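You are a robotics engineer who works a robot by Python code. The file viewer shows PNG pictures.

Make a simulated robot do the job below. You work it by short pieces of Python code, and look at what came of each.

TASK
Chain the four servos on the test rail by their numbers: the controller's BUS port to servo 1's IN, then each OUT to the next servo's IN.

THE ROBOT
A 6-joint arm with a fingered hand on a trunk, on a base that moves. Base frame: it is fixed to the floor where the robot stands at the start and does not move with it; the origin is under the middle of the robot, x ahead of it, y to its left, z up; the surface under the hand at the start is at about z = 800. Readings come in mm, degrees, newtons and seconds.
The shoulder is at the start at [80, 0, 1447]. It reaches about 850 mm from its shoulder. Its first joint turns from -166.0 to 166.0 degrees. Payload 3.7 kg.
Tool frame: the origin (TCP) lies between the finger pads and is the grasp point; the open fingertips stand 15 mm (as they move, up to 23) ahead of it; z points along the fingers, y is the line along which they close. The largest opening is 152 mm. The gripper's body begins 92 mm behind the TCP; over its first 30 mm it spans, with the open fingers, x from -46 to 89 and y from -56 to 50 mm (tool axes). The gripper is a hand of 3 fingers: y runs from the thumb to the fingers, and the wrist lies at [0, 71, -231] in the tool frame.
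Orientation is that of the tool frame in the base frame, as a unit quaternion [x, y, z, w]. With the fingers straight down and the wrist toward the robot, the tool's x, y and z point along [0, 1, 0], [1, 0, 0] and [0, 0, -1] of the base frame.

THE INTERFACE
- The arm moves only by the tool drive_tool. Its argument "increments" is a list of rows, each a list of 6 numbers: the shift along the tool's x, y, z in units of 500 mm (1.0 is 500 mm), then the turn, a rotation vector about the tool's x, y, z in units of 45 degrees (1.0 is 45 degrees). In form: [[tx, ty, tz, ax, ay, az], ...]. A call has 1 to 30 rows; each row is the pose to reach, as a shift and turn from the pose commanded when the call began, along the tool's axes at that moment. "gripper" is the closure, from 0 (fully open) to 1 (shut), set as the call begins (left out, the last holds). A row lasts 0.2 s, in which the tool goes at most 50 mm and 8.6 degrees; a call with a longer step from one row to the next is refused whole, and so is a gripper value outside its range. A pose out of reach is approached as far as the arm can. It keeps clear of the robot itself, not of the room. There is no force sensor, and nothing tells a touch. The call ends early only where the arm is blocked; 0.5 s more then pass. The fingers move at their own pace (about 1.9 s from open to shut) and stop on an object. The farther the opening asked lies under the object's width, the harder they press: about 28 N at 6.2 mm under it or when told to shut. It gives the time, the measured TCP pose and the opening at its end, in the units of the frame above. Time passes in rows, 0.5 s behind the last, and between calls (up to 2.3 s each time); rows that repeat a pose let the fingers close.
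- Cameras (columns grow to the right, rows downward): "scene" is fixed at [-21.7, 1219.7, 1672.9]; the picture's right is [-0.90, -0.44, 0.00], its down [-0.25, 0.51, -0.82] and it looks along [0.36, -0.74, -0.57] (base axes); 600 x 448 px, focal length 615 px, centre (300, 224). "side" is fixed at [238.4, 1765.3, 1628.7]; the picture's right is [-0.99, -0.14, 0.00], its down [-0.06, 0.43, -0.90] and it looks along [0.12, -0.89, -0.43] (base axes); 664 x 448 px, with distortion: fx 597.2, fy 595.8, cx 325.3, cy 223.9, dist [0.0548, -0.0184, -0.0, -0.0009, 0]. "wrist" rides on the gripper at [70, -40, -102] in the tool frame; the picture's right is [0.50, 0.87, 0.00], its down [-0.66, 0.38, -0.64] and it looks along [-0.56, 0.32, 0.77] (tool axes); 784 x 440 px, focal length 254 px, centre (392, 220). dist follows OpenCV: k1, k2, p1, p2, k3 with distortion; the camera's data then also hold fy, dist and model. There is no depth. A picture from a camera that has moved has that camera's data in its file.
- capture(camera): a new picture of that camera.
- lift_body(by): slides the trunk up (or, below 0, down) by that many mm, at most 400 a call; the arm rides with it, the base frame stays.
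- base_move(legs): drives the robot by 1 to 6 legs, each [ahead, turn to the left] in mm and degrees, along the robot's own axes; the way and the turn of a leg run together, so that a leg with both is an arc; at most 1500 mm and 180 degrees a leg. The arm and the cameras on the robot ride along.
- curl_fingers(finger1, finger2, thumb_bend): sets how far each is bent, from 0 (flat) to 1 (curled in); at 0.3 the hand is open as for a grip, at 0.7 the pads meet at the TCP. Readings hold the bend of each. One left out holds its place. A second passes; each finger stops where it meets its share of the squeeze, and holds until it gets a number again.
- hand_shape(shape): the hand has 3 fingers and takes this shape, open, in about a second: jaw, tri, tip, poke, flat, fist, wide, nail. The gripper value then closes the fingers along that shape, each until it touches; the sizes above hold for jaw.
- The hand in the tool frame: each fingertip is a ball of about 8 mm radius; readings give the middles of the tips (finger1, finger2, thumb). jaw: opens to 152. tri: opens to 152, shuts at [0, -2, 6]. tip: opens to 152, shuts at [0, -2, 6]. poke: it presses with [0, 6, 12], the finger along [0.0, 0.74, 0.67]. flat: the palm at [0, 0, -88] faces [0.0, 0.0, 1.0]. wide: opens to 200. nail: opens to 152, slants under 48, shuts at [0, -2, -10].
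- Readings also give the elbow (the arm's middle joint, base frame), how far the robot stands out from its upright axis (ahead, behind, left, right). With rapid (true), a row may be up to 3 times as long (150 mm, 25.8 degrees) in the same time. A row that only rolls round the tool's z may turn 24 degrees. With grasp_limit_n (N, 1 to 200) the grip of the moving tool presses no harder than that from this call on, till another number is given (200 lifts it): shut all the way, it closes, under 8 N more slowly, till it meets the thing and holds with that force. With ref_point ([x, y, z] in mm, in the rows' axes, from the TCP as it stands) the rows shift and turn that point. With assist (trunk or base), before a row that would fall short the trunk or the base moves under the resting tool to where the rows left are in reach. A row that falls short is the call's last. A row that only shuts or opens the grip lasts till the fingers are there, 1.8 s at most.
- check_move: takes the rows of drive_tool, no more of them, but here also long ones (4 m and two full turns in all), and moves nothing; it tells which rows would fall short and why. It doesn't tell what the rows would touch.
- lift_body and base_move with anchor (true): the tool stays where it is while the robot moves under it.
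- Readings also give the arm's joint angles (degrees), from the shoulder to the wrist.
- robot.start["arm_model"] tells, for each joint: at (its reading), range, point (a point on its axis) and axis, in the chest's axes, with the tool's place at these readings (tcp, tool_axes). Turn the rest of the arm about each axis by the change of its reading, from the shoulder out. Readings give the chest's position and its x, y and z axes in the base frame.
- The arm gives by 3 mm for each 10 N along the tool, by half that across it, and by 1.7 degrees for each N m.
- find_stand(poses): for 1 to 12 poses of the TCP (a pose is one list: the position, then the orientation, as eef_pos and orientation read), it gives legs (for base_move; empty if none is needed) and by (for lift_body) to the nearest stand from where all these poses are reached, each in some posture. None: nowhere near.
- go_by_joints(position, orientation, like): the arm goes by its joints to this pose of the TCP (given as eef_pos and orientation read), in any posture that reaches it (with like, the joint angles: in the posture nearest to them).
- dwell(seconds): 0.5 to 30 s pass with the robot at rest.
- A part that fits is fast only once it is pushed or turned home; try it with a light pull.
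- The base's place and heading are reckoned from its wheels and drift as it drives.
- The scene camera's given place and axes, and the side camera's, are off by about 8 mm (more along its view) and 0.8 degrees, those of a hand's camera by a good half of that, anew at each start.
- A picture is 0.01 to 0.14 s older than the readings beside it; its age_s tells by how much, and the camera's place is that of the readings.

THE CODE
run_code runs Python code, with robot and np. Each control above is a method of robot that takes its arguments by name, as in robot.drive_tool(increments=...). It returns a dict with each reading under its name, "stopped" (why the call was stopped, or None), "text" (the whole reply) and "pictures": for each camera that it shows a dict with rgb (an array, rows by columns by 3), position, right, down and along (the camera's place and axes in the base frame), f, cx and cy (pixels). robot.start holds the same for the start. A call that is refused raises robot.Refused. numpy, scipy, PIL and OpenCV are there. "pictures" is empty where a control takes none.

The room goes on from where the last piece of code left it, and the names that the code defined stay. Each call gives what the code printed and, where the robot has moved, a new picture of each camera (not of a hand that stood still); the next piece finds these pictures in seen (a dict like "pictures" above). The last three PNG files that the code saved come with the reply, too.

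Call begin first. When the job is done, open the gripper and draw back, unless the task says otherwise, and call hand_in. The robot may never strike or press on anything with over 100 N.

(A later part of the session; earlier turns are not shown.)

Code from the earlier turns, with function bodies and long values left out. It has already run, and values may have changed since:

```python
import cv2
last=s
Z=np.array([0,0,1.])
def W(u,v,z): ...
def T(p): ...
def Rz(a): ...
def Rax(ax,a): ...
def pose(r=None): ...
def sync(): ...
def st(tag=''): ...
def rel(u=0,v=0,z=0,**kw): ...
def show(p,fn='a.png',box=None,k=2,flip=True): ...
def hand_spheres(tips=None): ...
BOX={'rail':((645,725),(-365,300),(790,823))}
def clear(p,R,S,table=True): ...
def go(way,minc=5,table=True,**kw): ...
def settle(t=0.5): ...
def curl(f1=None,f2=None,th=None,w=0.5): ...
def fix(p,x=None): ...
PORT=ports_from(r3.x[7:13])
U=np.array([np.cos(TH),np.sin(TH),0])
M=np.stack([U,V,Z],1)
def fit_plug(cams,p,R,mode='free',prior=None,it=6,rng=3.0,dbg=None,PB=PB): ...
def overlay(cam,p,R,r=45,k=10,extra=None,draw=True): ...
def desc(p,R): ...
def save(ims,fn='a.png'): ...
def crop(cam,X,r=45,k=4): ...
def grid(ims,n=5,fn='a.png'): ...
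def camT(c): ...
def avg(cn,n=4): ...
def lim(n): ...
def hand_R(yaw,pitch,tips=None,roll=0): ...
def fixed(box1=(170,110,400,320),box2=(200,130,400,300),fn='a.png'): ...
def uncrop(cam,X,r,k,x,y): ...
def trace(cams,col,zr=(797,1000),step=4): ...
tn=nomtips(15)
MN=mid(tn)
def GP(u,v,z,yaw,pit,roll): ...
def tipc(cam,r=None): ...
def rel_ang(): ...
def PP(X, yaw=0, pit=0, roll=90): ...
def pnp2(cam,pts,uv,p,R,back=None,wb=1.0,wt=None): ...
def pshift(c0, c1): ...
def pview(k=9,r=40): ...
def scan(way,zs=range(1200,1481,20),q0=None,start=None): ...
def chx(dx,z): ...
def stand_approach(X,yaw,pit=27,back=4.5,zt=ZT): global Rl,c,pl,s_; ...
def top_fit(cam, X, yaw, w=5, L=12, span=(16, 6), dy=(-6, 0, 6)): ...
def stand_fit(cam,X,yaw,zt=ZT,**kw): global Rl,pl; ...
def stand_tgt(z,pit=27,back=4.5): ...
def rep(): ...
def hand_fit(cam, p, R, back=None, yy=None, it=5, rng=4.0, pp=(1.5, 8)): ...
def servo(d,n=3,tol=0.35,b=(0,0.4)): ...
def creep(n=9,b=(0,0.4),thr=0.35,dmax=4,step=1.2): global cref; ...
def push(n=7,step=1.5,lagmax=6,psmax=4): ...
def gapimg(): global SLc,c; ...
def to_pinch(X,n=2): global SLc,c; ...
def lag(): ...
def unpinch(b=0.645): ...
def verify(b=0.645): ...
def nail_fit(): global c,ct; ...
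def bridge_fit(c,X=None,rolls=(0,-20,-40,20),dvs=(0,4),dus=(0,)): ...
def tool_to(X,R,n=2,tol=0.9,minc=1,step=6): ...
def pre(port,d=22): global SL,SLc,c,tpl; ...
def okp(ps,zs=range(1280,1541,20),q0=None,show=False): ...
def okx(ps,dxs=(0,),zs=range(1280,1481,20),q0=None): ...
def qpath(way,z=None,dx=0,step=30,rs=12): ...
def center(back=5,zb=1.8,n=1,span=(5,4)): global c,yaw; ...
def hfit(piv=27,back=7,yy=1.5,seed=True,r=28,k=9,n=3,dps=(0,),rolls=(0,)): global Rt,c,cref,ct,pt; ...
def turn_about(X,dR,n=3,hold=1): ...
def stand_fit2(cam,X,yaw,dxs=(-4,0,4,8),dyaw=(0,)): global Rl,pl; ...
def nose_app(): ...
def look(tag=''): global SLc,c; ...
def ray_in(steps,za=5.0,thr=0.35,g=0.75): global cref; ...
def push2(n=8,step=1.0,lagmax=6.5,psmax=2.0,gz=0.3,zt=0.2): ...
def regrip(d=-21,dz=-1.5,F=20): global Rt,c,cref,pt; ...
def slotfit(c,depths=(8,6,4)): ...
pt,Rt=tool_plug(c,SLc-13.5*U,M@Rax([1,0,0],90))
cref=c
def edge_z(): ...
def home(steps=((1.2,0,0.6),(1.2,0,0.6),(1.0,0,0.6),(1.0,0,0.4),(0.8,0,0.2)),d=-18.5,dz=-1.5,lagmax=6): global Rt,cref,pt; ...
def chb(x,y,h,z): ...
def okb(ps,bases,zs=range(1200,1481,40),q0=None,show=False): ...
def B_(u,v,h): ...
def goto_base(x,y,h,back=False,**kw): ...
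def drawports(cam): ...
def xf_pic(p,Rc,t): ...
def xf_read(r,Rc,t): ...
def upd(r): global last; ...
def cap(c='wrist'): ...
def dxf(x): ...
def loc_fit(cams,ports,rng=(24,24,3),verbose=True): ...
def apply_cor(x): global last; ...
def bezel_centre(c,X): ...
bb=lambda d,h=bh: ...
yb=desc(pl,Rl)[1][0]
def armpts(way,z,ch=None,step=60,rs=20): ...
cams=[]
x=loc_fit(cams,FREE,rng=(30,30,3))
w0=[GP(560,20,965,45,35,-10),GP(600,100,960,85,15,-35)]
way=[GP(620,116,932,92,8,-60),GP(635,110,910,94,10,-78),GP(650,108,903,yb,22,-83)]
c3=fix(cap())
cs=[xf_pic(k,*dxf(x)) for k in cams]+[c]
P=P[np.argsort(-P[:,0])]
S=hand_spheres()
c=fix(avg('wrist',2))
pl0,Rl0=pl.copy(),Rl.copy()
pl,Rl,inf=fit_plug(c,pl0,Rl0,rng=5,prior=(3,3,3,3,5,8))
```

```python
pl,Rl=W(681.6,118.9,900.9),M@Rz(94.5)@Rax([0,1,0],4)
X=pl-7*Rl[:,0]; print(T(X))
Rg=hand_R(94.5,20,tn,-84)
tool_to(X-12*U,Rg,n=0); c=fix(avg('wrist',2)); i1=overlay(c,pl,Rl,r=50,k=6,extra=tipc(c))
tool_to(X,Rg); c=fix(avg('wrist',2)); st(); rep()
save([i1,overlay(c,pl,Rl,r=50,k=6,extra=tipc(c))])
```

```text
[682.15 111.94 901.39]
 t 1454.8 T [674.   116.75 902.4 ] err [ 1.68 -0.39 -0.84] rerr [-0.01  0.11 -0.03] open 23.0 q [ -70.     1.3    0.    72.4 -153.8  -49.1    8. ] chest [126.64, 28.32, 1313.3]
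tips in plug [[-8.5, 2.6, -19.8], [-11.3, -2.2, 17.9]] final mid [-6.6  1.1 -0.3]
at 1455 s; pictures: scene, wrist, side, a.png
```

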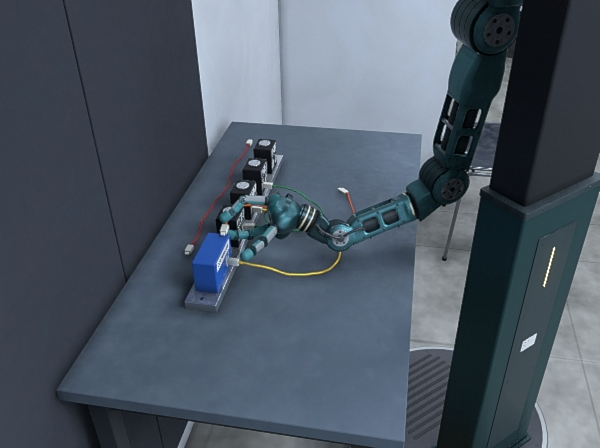

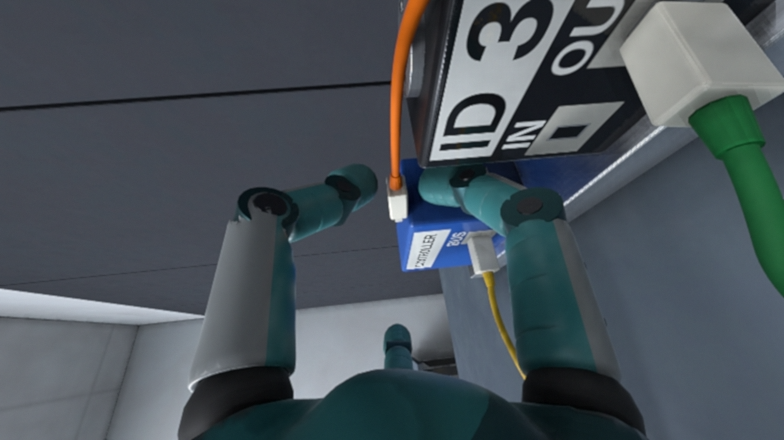

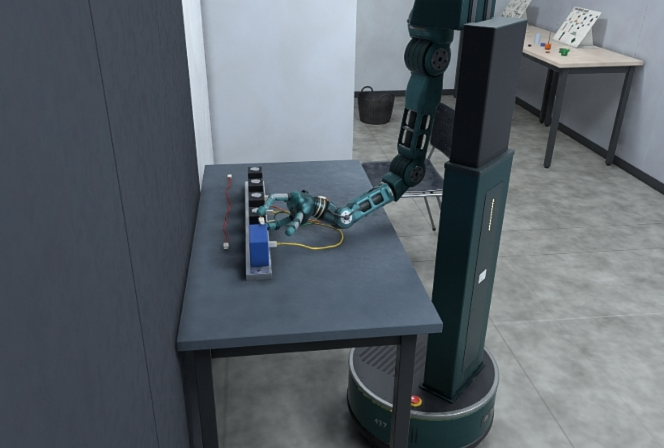

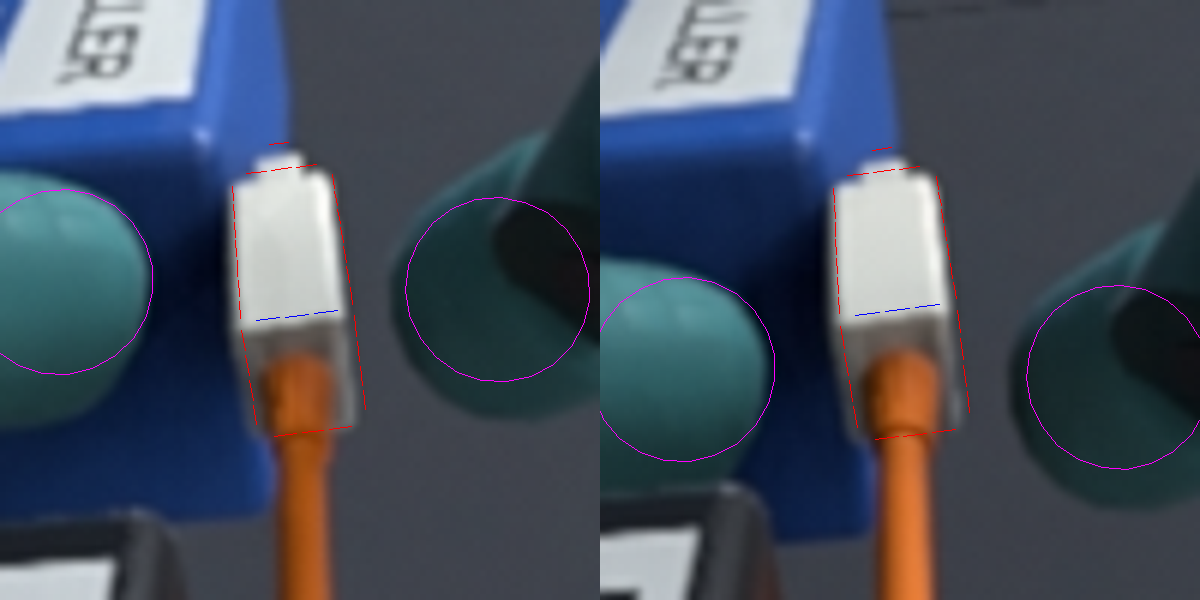

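```python
rel(0.6,0,0,hold=1)
ims=[]
def sn(): 
    global c
    c=fix(cap()); ims.append(crop(camT(c),MN,r=45,k=4))
curl(0.664,None,0.664); sn()
lim(8); curl(0.69,None,0.683); sn(); print(last['opening'])
rel(z=12,step=4,hold=2); sn()
curl(0.76); sn(); lim(14); curl(0.76,None,0.684); sn(); print(last['opening'])
grid(ims)
```

```text
bend [0.66, 0.04, 0.66] tips [[14.4, 8.5, 5.8], [-97.8, 56.9, -12.3], [-0.8, -16.2, 6.6]]
bend [0.66, 0.04, 0.68] tips [[13.2, 6.7, 8.2], [-97.8, 56.9, -12.3], [0.2, -11.9, 6.2]]
7.8
bend [0.66, 0.04, 0.68] tips [[12.2, 6.9, 7.3], [-97.8, 56.9, -12.3], [-0.2, -12.1, 5.2]]
bend [0.67, 0.04, 0.68] tips [[12.4, 7.0, 6.9], [-97.8, 56.9, -12.3], [0.4, -10.3, 5.5]]
6.4
at 1463 s; pictures: scene, wrist, side, a.png
```

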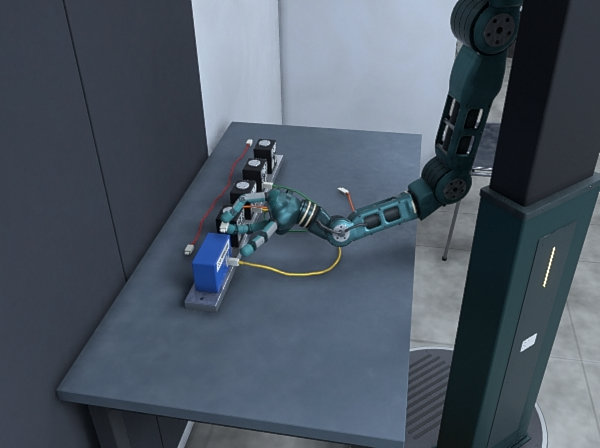

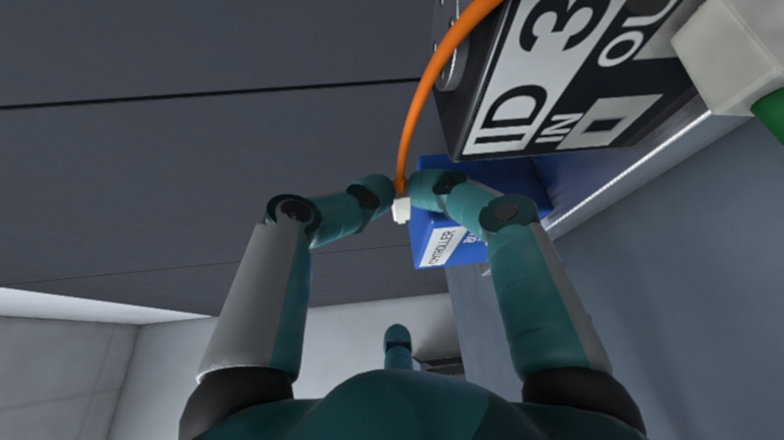

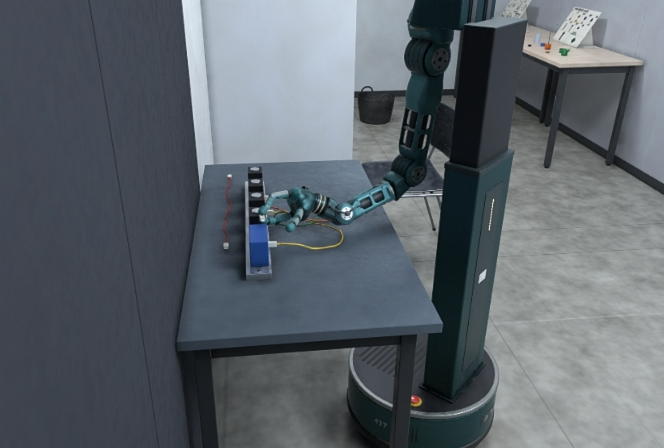

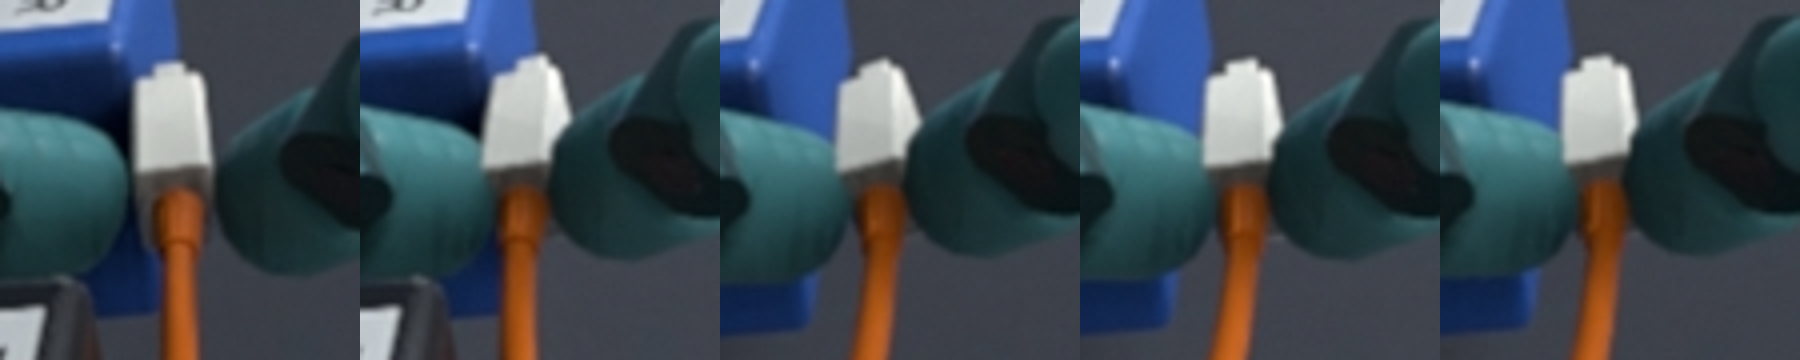

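```python
ims=[]
w1=[GP(665,108,932,95,22,-76),GP(630,90,942,80,22,-50)]
scan(w1,zs=[1313]); go(w1,step=12,rstep=5,minc=3); sn()
w2=[GP(580,70,915,50,23,-20),GP(545,45,880,15,23,0)]
scan(w2,zs=range(1380,1481,20))
r=upd(robot.lift_body(by=115,anchor=True)); settle(); sync(); st(); sn()
go(w2,step=12,rstep=5); sn(); grid(ims); print(last['opening'])
```

```text
[(1313, 'ok8')]
[(1380, 2), (1400, 'ok3'), (1420, 'ok6'), (1440, 'ok10'), (1460, 'ok11'), (1480, 'ok12')]
 t 1468.7 T [624.06  95.27 946.2 ] err [0. 0. 0.] rerr [0. 0. 0.] open 6.2 q [-79.1  -5.7   0.   95.2 -81.5 -44.2 -59.2] chest [127.44, 28.43, 1426.0]
6.2
at 1473 s; pictures: scene, wrist, side, a.png
```

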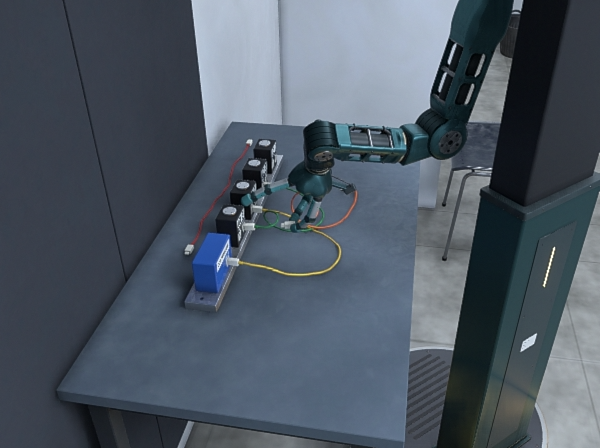

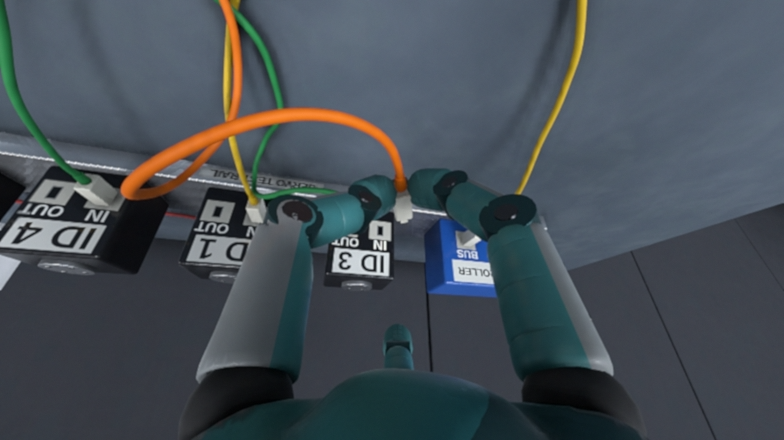

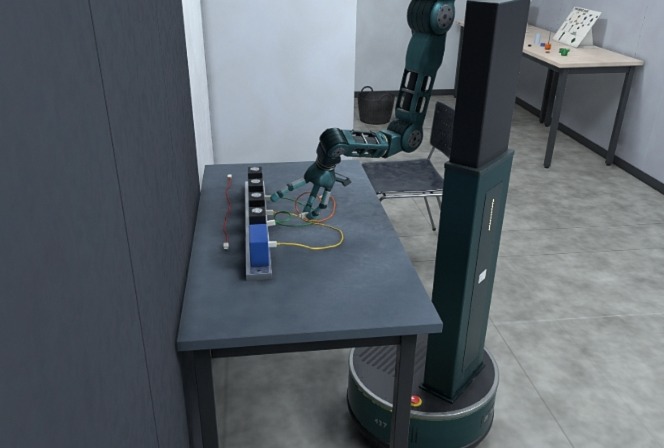

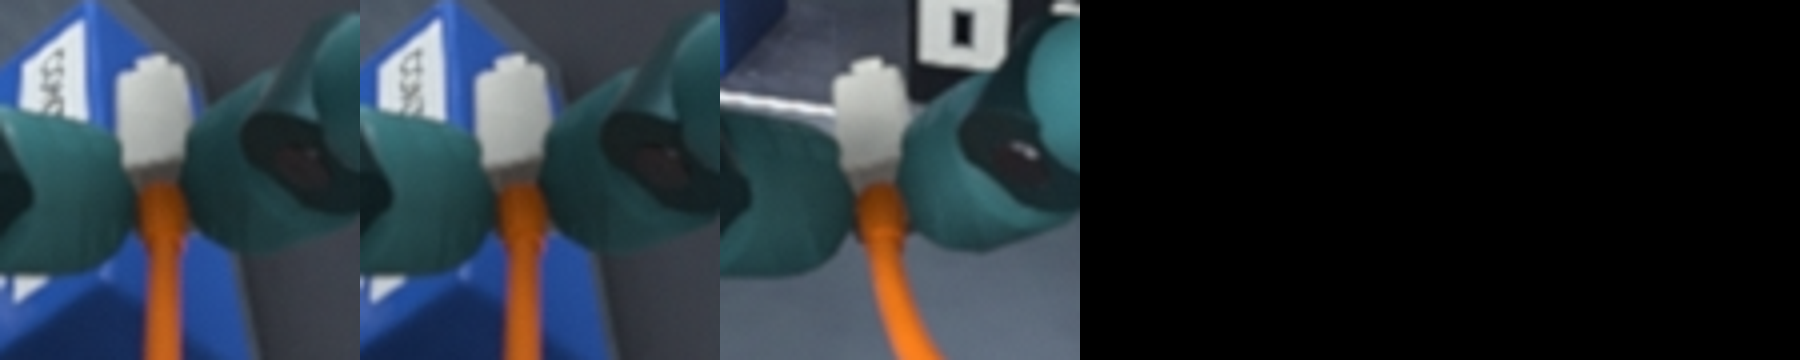

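```python
go([GP(540,40,848,0,22,0)],step=10,rstep=4); settle()
im=hfit(20,7,1.5,dps=(-5,0,5),rolls=(0,-8)); save([im])
```

```text
14.4 [ 1.8  2.  11.1] [ 5.6  0.6 78.9] {'n': {'s': 13, 'f': 3, 'n': 3, 'r': 5}, 'rms': 0.28}
   14.4 [ 1.8  2.  11.1] [ 5.7  0.6 78.6] {'n': {'s': 13, 'f': 3, 'n': 3, 'r': 5}, 'rms': 0.28}
   14.4 [ 1.8  2.  11.1] [ 5.7  0.6 78.8] {'n': {'s': 13, 'f': 3, 'n': 3, 'r': 5}, 'rms': 0.28}
   14.4 [ 1.8  2.  11.1] [ 5.7  0.6 78.8] {'n': {'s': 13, 'f': 3, 'n': 3, 'r': 5}, 'rms': 0.28}
hfit [ 1.8  2.  11.1] [ 5.7  0.6 78.8] {'n': {'s': 13, 'f': 3, 'n': 3, 'r': 5}, 'rms': 0.28} tips [[-6.1, 2.9, -9.1], [-7.4, 1.6, 11.7]]
at 1475 s; pictures: scene, wrist, side, a.png
```

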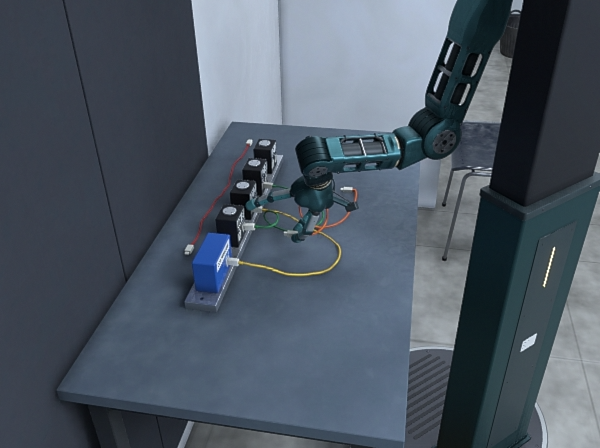

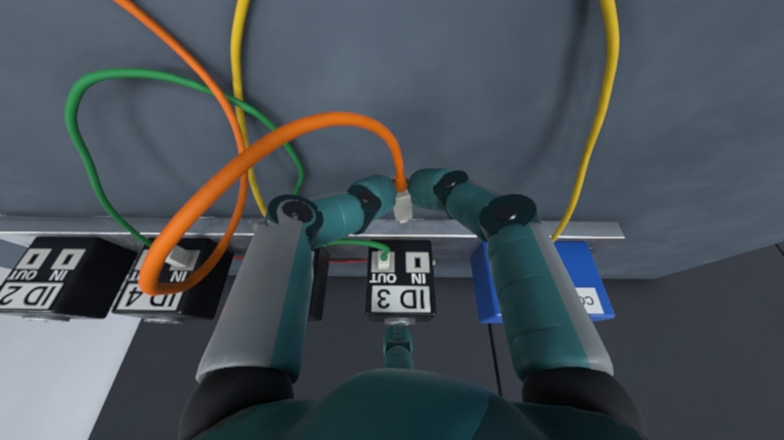

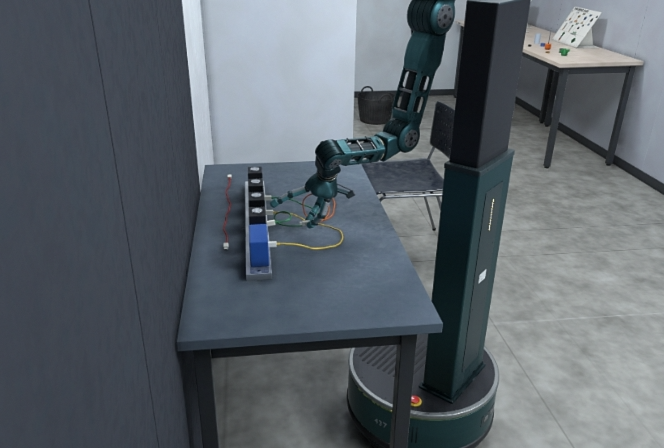

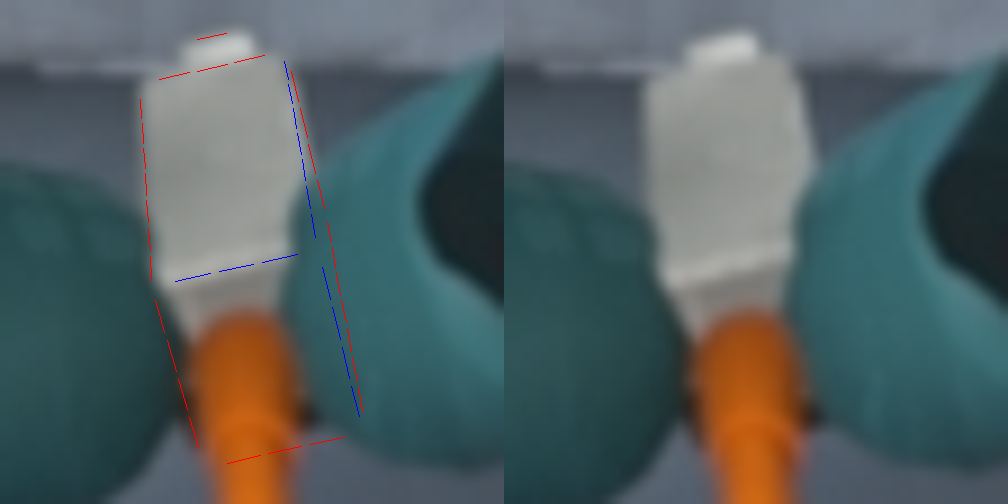

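```python
ims=[]
for w in (GP(560,5,862,0,22,0),GP(570,-40,866,0,22,0),GP(570,-87,860,0,22,0)):
    go([w],step=10,rstep=4); settle(); c=fix(cap()); ims.append(c['rgb'][::-1,::-1]); print(pshift(cref,c))
grid(ims,n=2)
```

```text
[-0. -0.]
[ 0.06 -0.06]
[0.06 0.12]
at 1481 s; pictures: scene, wrist, side, a.png
```

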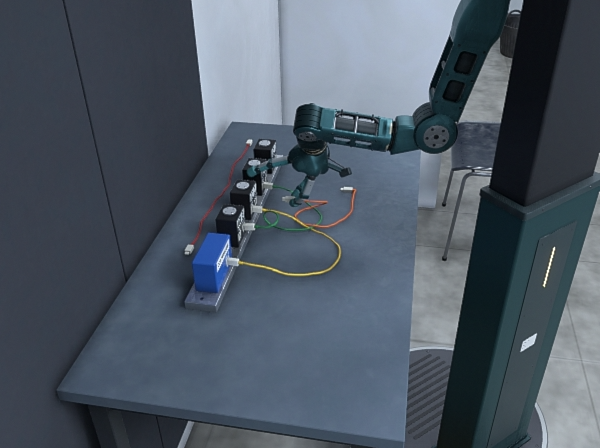

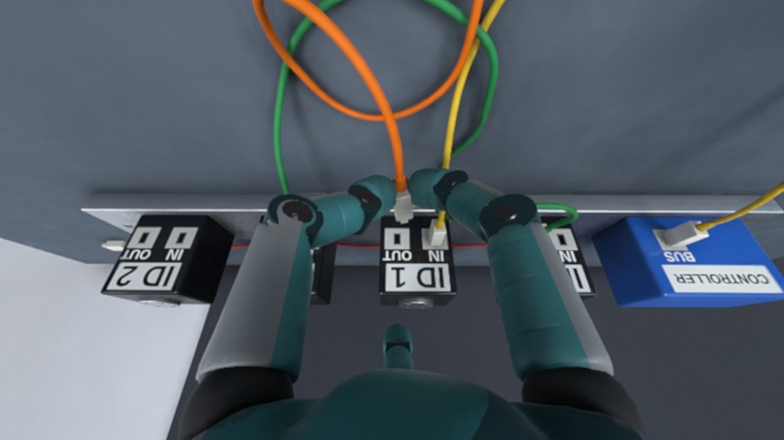

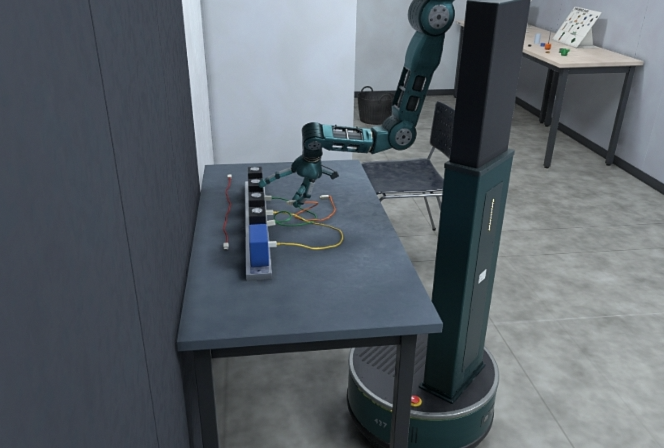

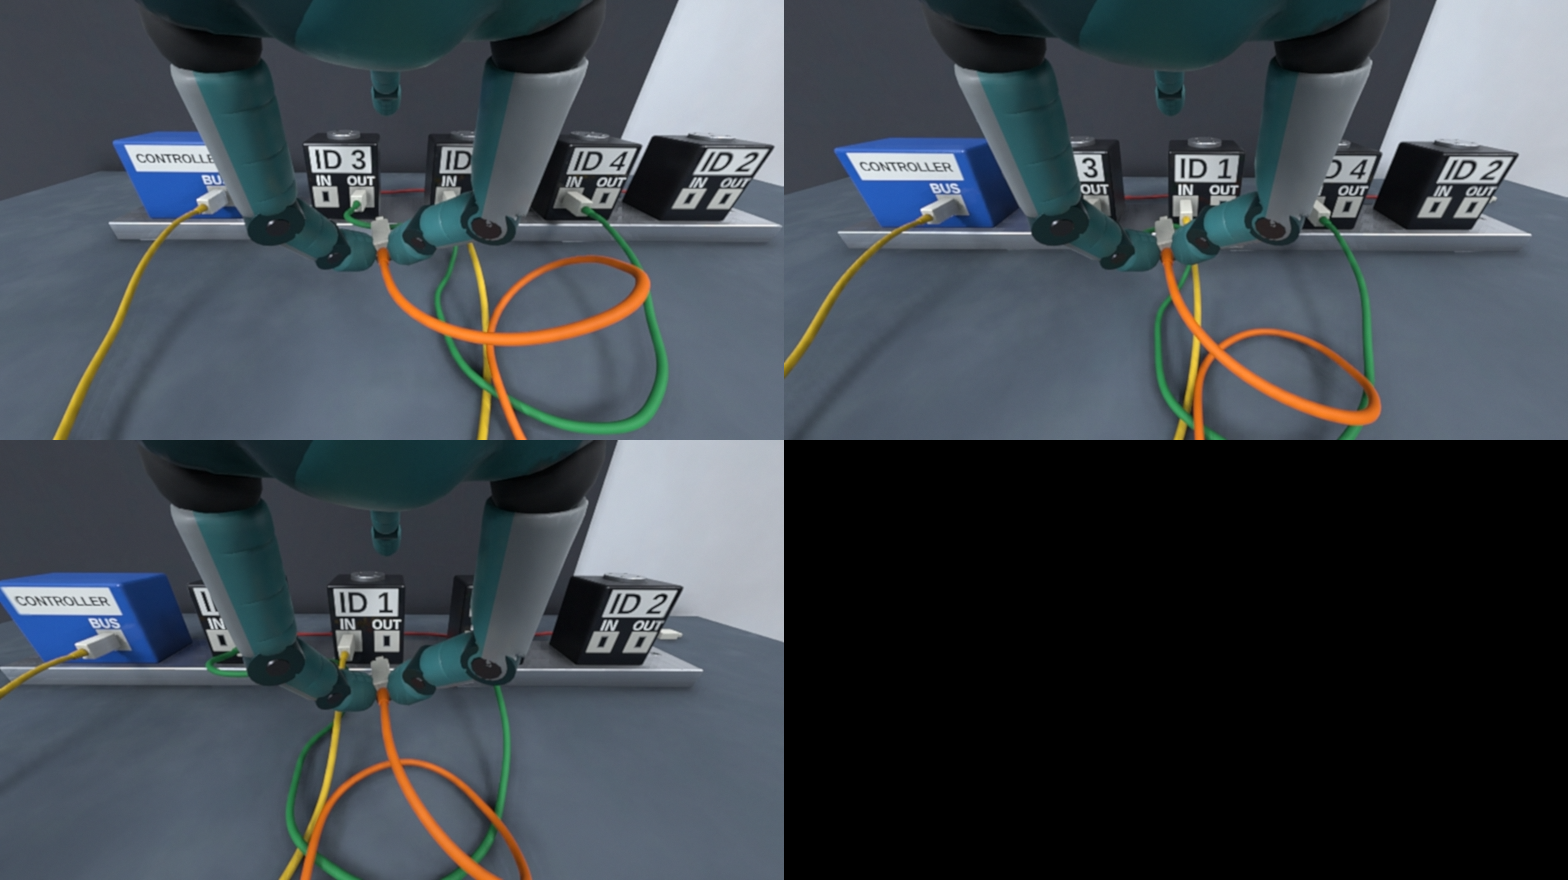

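```python
def plugbox(k,on=True):
    v=T(PORT[k])[1]
    if on: BOX['p'+k]=((641,668),(v-5,v+5),(838,852)); BOX['c'+k]=((615,641),(v-3,v+3),(838,848))
    else: BOX.pop('p'+k,None); BOX.pop('c'+k,None)
for k in ('bus','1in','3out','4in'): plugbox(k)
S=hand_spheres()
for d in (40,22,10,0,-8): print(d,clear(*PP(PORT['1out']-d*U),S))
scan([PP(PORT['1out']-80*U+12*Z),PP(PORT['1out']+8*U)],zs=range(1380,1481,20))
go([PP(PORT['1out']-62*U+12*Z)],step=8,rstep=3); settle()
im=hfit(20,7,1.5,seed=False); save([im])
```

```text
40 (5.397757698130878, 's1')
22 (6.924571673417558, 's1')
10 (8.473599394050108, 'c1in')
0 (7.512869428848166, 'p1in')
-8 (4.495011670372163, 'p1in')
[(1380, 'ok2'), (1400, 'ok6'), (1420, 'ok10'), (1440, 'ok14'), (1460, 'ok18'), (1480, 'ok21')]
   11.1 [ 1.9  2.2 10.8] [ 8.2  1.3 81. ] {'n': {'s': 8, 'f': 4, 'n': 3, 'r': 5}, 'rms': 0.5}
hfit [ 1.9  2.2 10.8] [ 8.2  1.3 81. ] {'n': {'s': 8, 'f': 4, 'n': 3, 'r': 5}, 'rms': 0.5} tips [[-5.6, 2.4, -9.3], [-7.8, 1.9, 11.5]]
at 1483 s; pictures: scene, wrist, side, a.png
```

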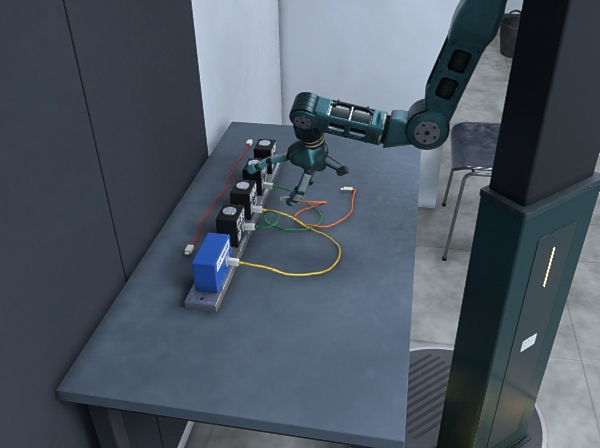

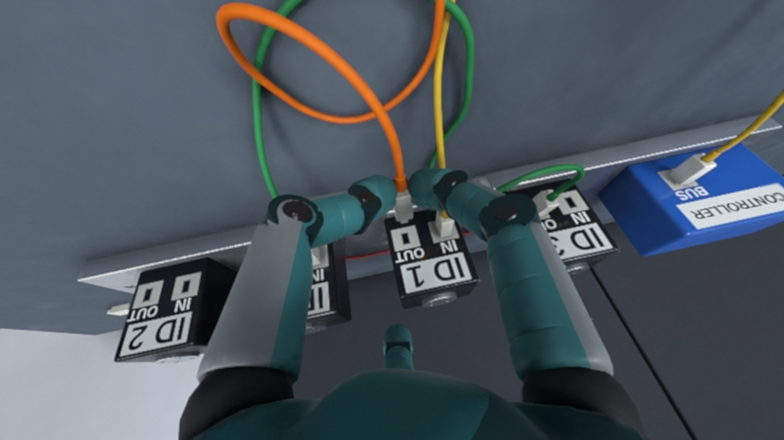

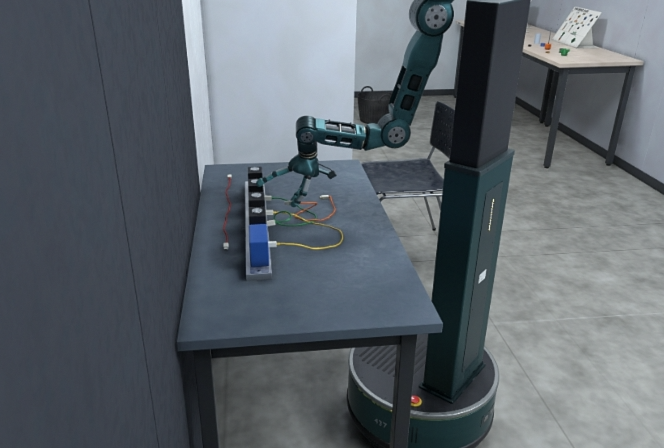

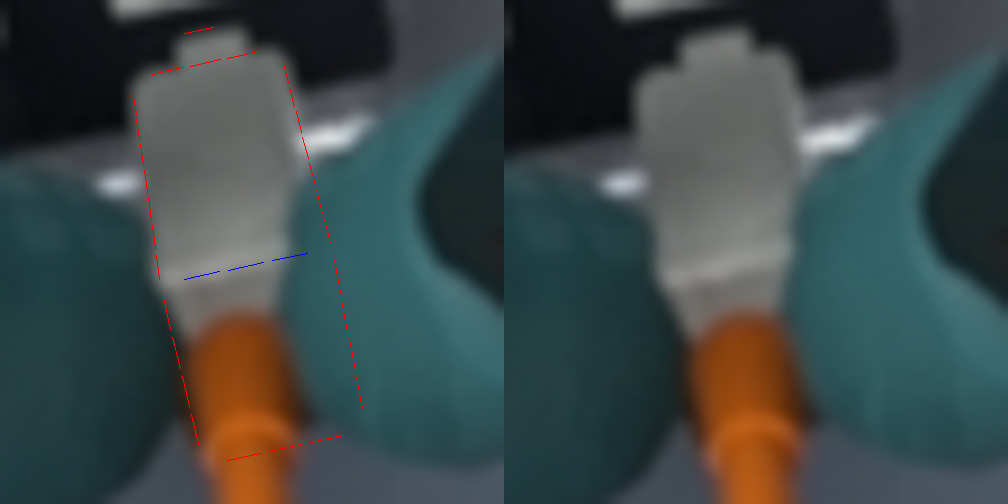

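```python
c=fix(avg('wrist',6)); ct=camT(c)
X0=pt.copy()
im=crop(ct,X0,r=28,k=16).astype(float); im=np.clip((im-30)*1.9,0,255).astype(np.uint8).copy()
for t in range(0,896,50):
    cv2.line(im,(t,0),(t,8),(255,255,0),1); cv2.line(im,(0,t),(8,t),(255,255,0),1)
save([im])
```

```text
at 1483 s; pictures: a.png
```

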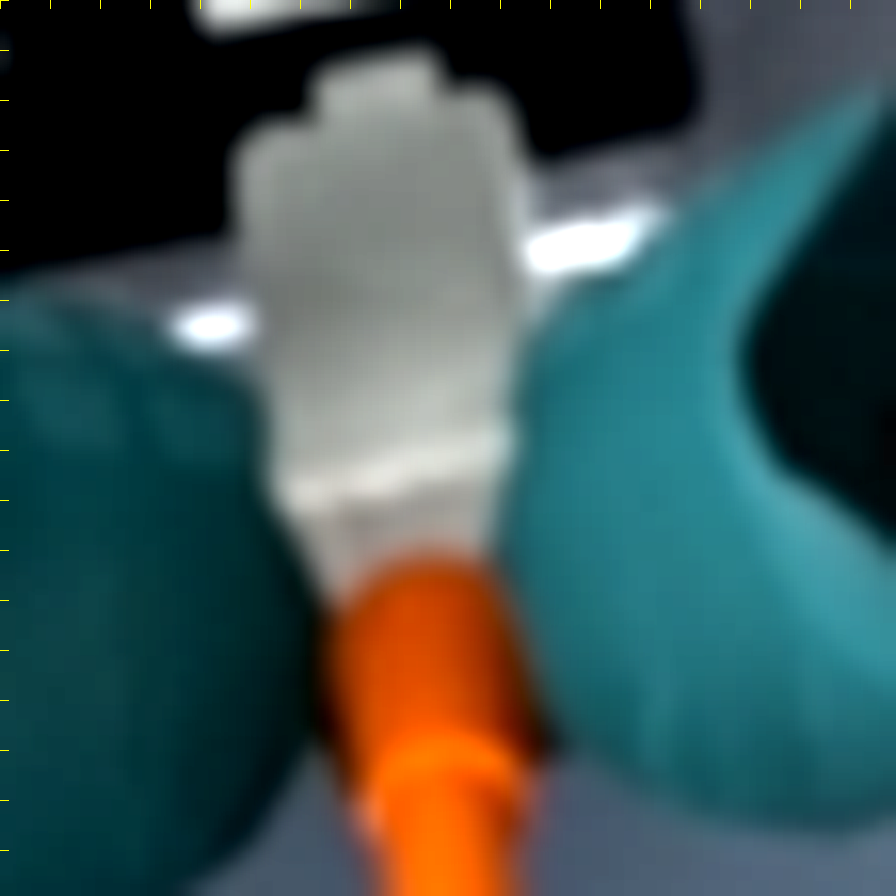

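```python
pts=[(19.8,4.8,-2.4),(19.8,4.8,2.4),(11.7,6.8,-4.9),(11.7,6.8,4.9),(-11.8,6.7,-4.9),(-11.8,6.7,3.0)]
px=[(308,66),(436,40),(228,133),(499,78),(270,505),(500,452)]
uv=[uncrop(ct,X0,28,16,*p) for p in px]
pt,Rt=pnp2(ct,pts,uv,pt,Rt,back=6.7,wt=[1,1,1,1,0.7,0.4]); print(pt,rel_ang(),((np.array(last['fingertips'])[[0,2]]-pt)@Rt).round(1)); cref=c
save([overlay(ct,pt,Rt,r=28,k=12)])
```

```text
res [ 0.1  0.1  0.5  0.2 -0.7 -0.2 -0.  -0.1  0.3  0.1 -0.1  0.1  0.1]
[ 2.16  2.17 10.11] [ 5.9  0.9 79.3] [[-5.5  2.  -8.9]
 [-6.9  0.9 11.9]]
at 1483 s; pictures: a.png
```

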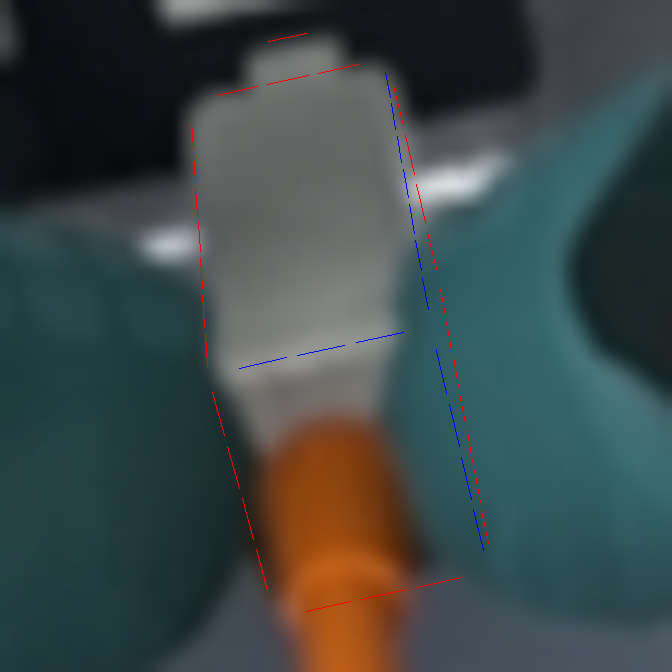

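```python
pre('1out'); i1=pview(k=7)
servo(10,1); servo(5,1,b=(0,1.2)); e,ap,sl,ps,im=look('at5')
save([i1,pview(k=7)]); save([im],'b.png')
```

```text
slot [667.8  -86.27 846.66] tip [644.8  -87.04 845.87] [-45.4, 16.2, 0.0, 77.6, -23.5, -97.8, -51.1]
servo 10 tip-slot [-23.01  -0.78  -0.78] q 0.07 slot [667.8 -86.3 846.7] lag [ 0.3 -0.3  0.8] pshift [ 0.04 -0.04]
servo 5 tip-slot [-10.52  -0.47   0.7 ] q 0.16 slot [667.8 -86.3 846.3] lag [-0.2 -0.7  0.8] pshift [0.05 0.12]
at5 tip [-4.  -0.5  2.7] app [-0.21  5.27] lag [ 0.1 -2.3  2.5] ps [0.05 0.14]
at 1487 s; pictures: scene, wrist, side, a.png, b.png
```

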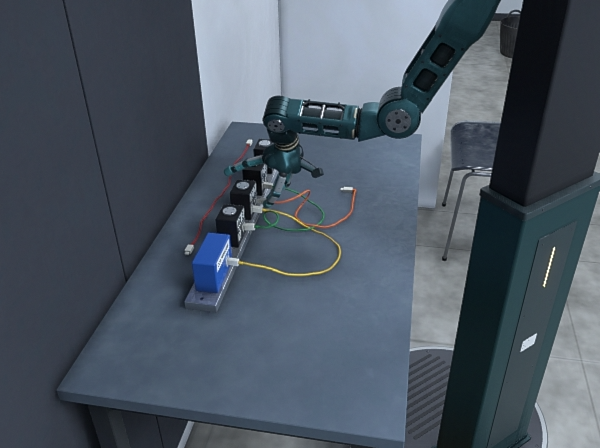

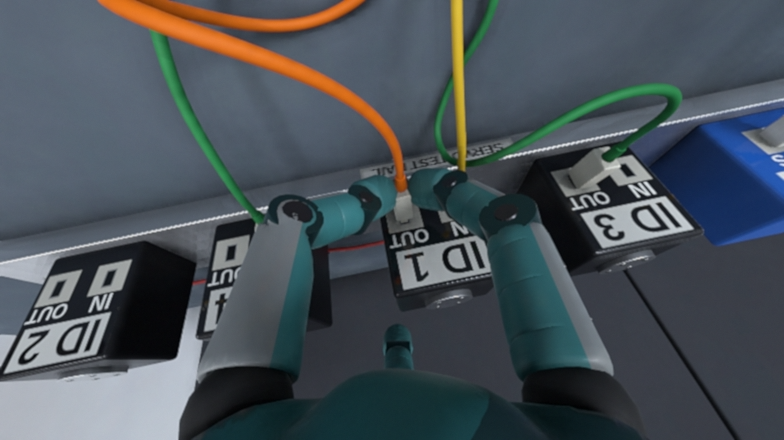

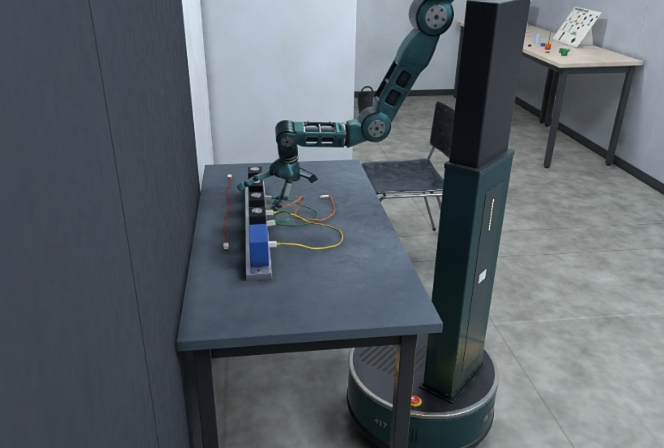

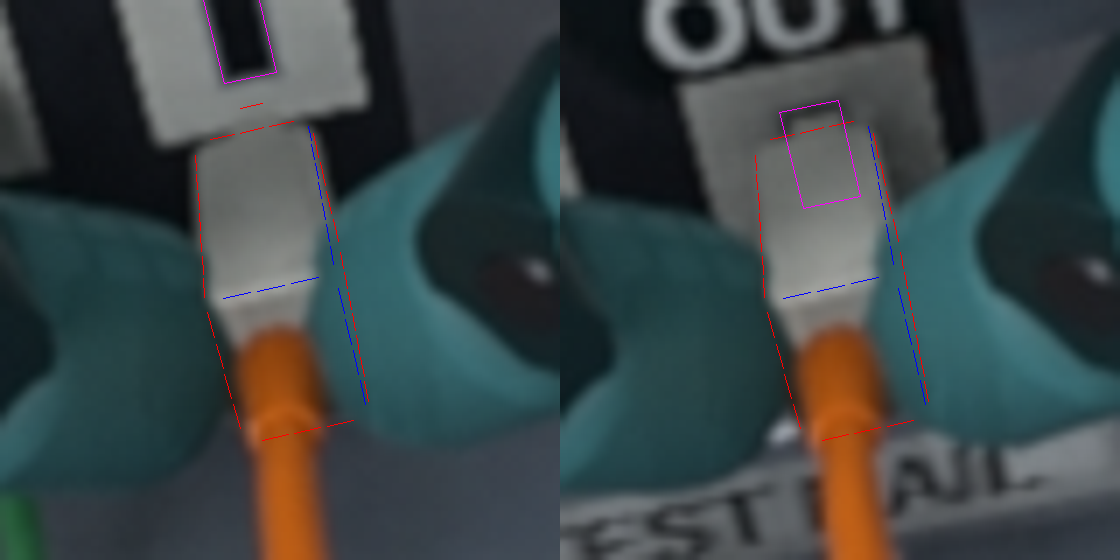

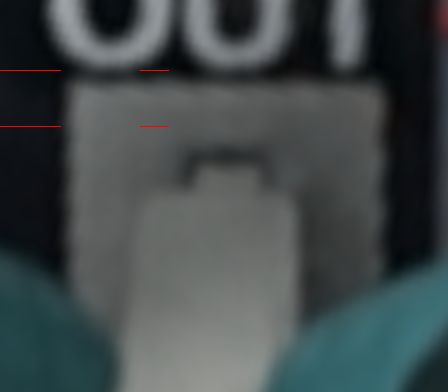

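```python
settle(); st(); print(lag(), last['fingertips'], last['bend'])
S=hand_spheres(); ph,Rh=pose(); C=(S[:,:3]@Rh.T+ph)@M
print(np.c_[C,S[:,3]].round(0)[[5,6,7,8,9,13,14,15,16,17,18,19,25,26,27,28,29]])
c=fix(avg('wrist',3)); show(c,'a.png',box=(300,100,560,300),k=5)
fixed((220,150,330,240),(230,150,330,240),'b.png')
```

```text
t 1487.0 T [638.86 -91.62 857.5 ] err [-0.98 -1.65  1.88] rerr [-0.38 -0.12  0.35] open 6.2 q [-45.5  19.5   0.   73.3 -23.4 -96.9 -50.7] chest [127.54, 28.43, 1426.0]
[-1.  -1.7  1.9] [[11.5, 6.6, 7.5], [-97.8, 56.9, -12.3], [-0.3, -10.5, 5.2]] [0.66, 0.04, 0.68]
[[ 618.  -62.  876.   10.]
 [ 623.  -65.  868.   10.]
 [ 627.  -69.  862.    9.]
 [ 632.  -74.  856.    9.]
 [ 636.  -78.  850.    8.]
 [ 691. -111.  936.   12.]
 [ 700. -111.  931.   11.]
 [ 709. -111.  927.   10.]
 [ 718. -111.  922.   10.]
 [ 725. -111.  917.    9.]
 [ 732. -111.  912.    9.]
 [ 740. -110.  907.    8.]
 [ 618. -116.  862.   10.]
 [ 625. -110.  855.   10.]
 [ 628. -106.  853.    9.]
 [ 631. -103.  851.    9.]
 [ 635.  -99.  849.    8.]]
at 1487 s; pictures: scene, wrist, side, a.png, b.png
```

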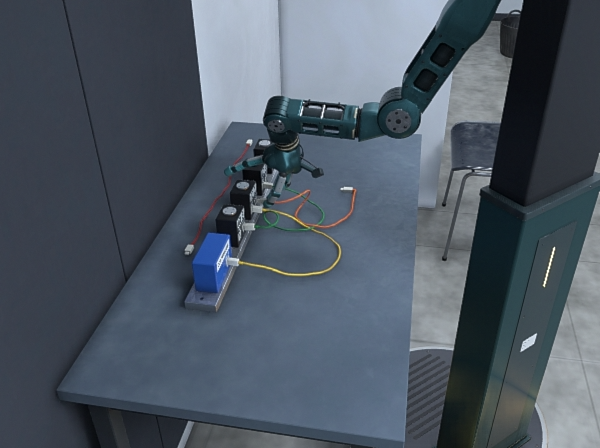

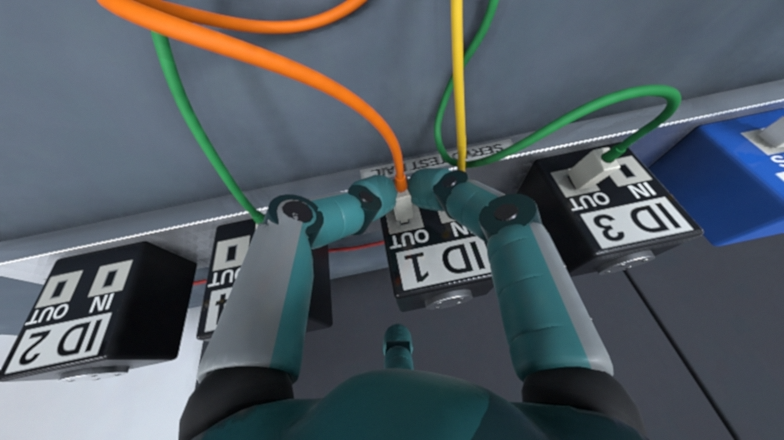

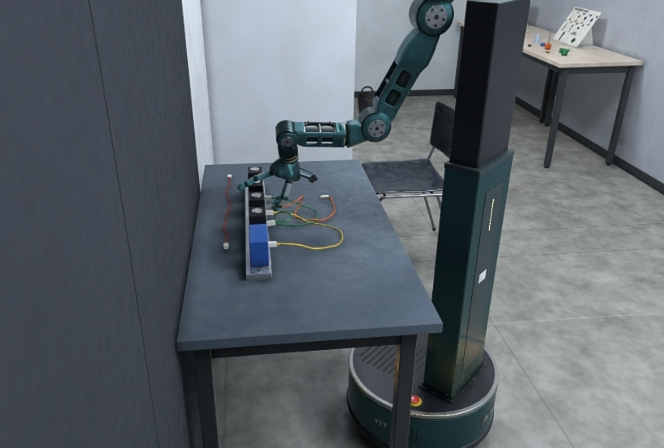

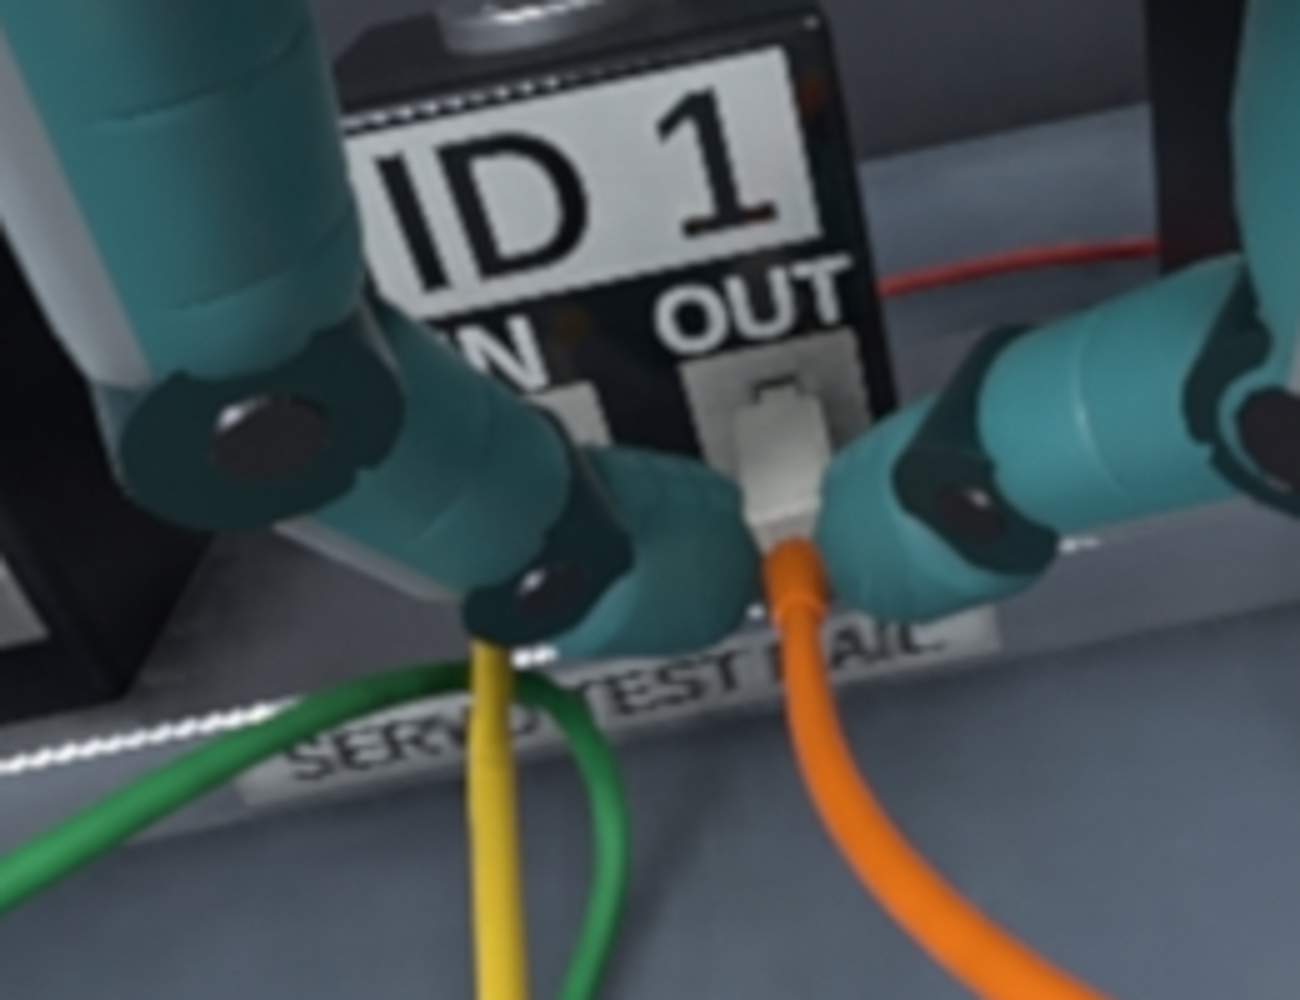

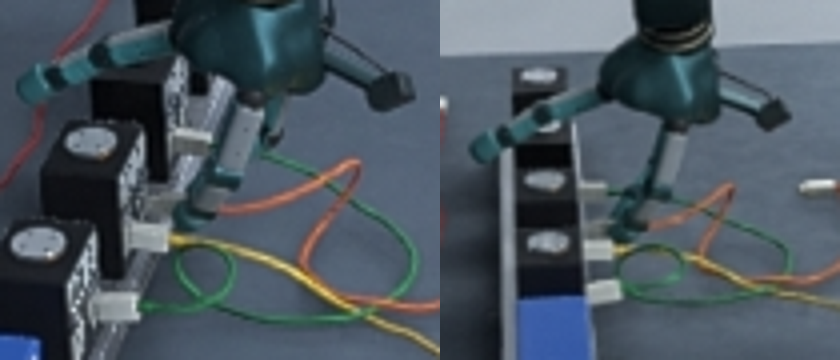

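```python
ims=ray_in([(0.8,4.8),(1,5.0),(1,5.0),(1,5.0),(0.8,5.1),(0.7,5.2),(0.7,5.3)],thr=0.55,g=0.6)
grid(ims,n=4)
```

```text
start tip [-4.4 -0.5  2.6] app [-0.2   4.89] lag [-0.3 -2.3  2.4] ps [0.04 0.11]
du 0.8 tip [-4.7 -0.3  1.9] app [0.02 4.07] lag [-0.4 -1.5  1.1] ps [0.   0.01]
du 1 tip [-2.   0.1  1.1] app [0.27 4.7 ] lag [ 0.2 -1.4  0.7] ps [0.   0.01]
du 1 tip [-2.4  0.2  1.7] app [0.38 5.07] lag [-0.6 -1.5  1.1] ps [-0.02 -0.  ]
du 1 tip [-1.2 -0.5  1.5] app [-0.36  5.53] lag [ 0.1 -0.5  1.5] ps [ 0.16 -0.2 ]
du 0.8 tip [-0.7 -0.2  0.1] app [-0.12  4.44] lag [-0.3 -1.5  1.7] ps [ 0.02 -0.56]
at 1491 s; pictures: scene, wrist, side, a.png
```

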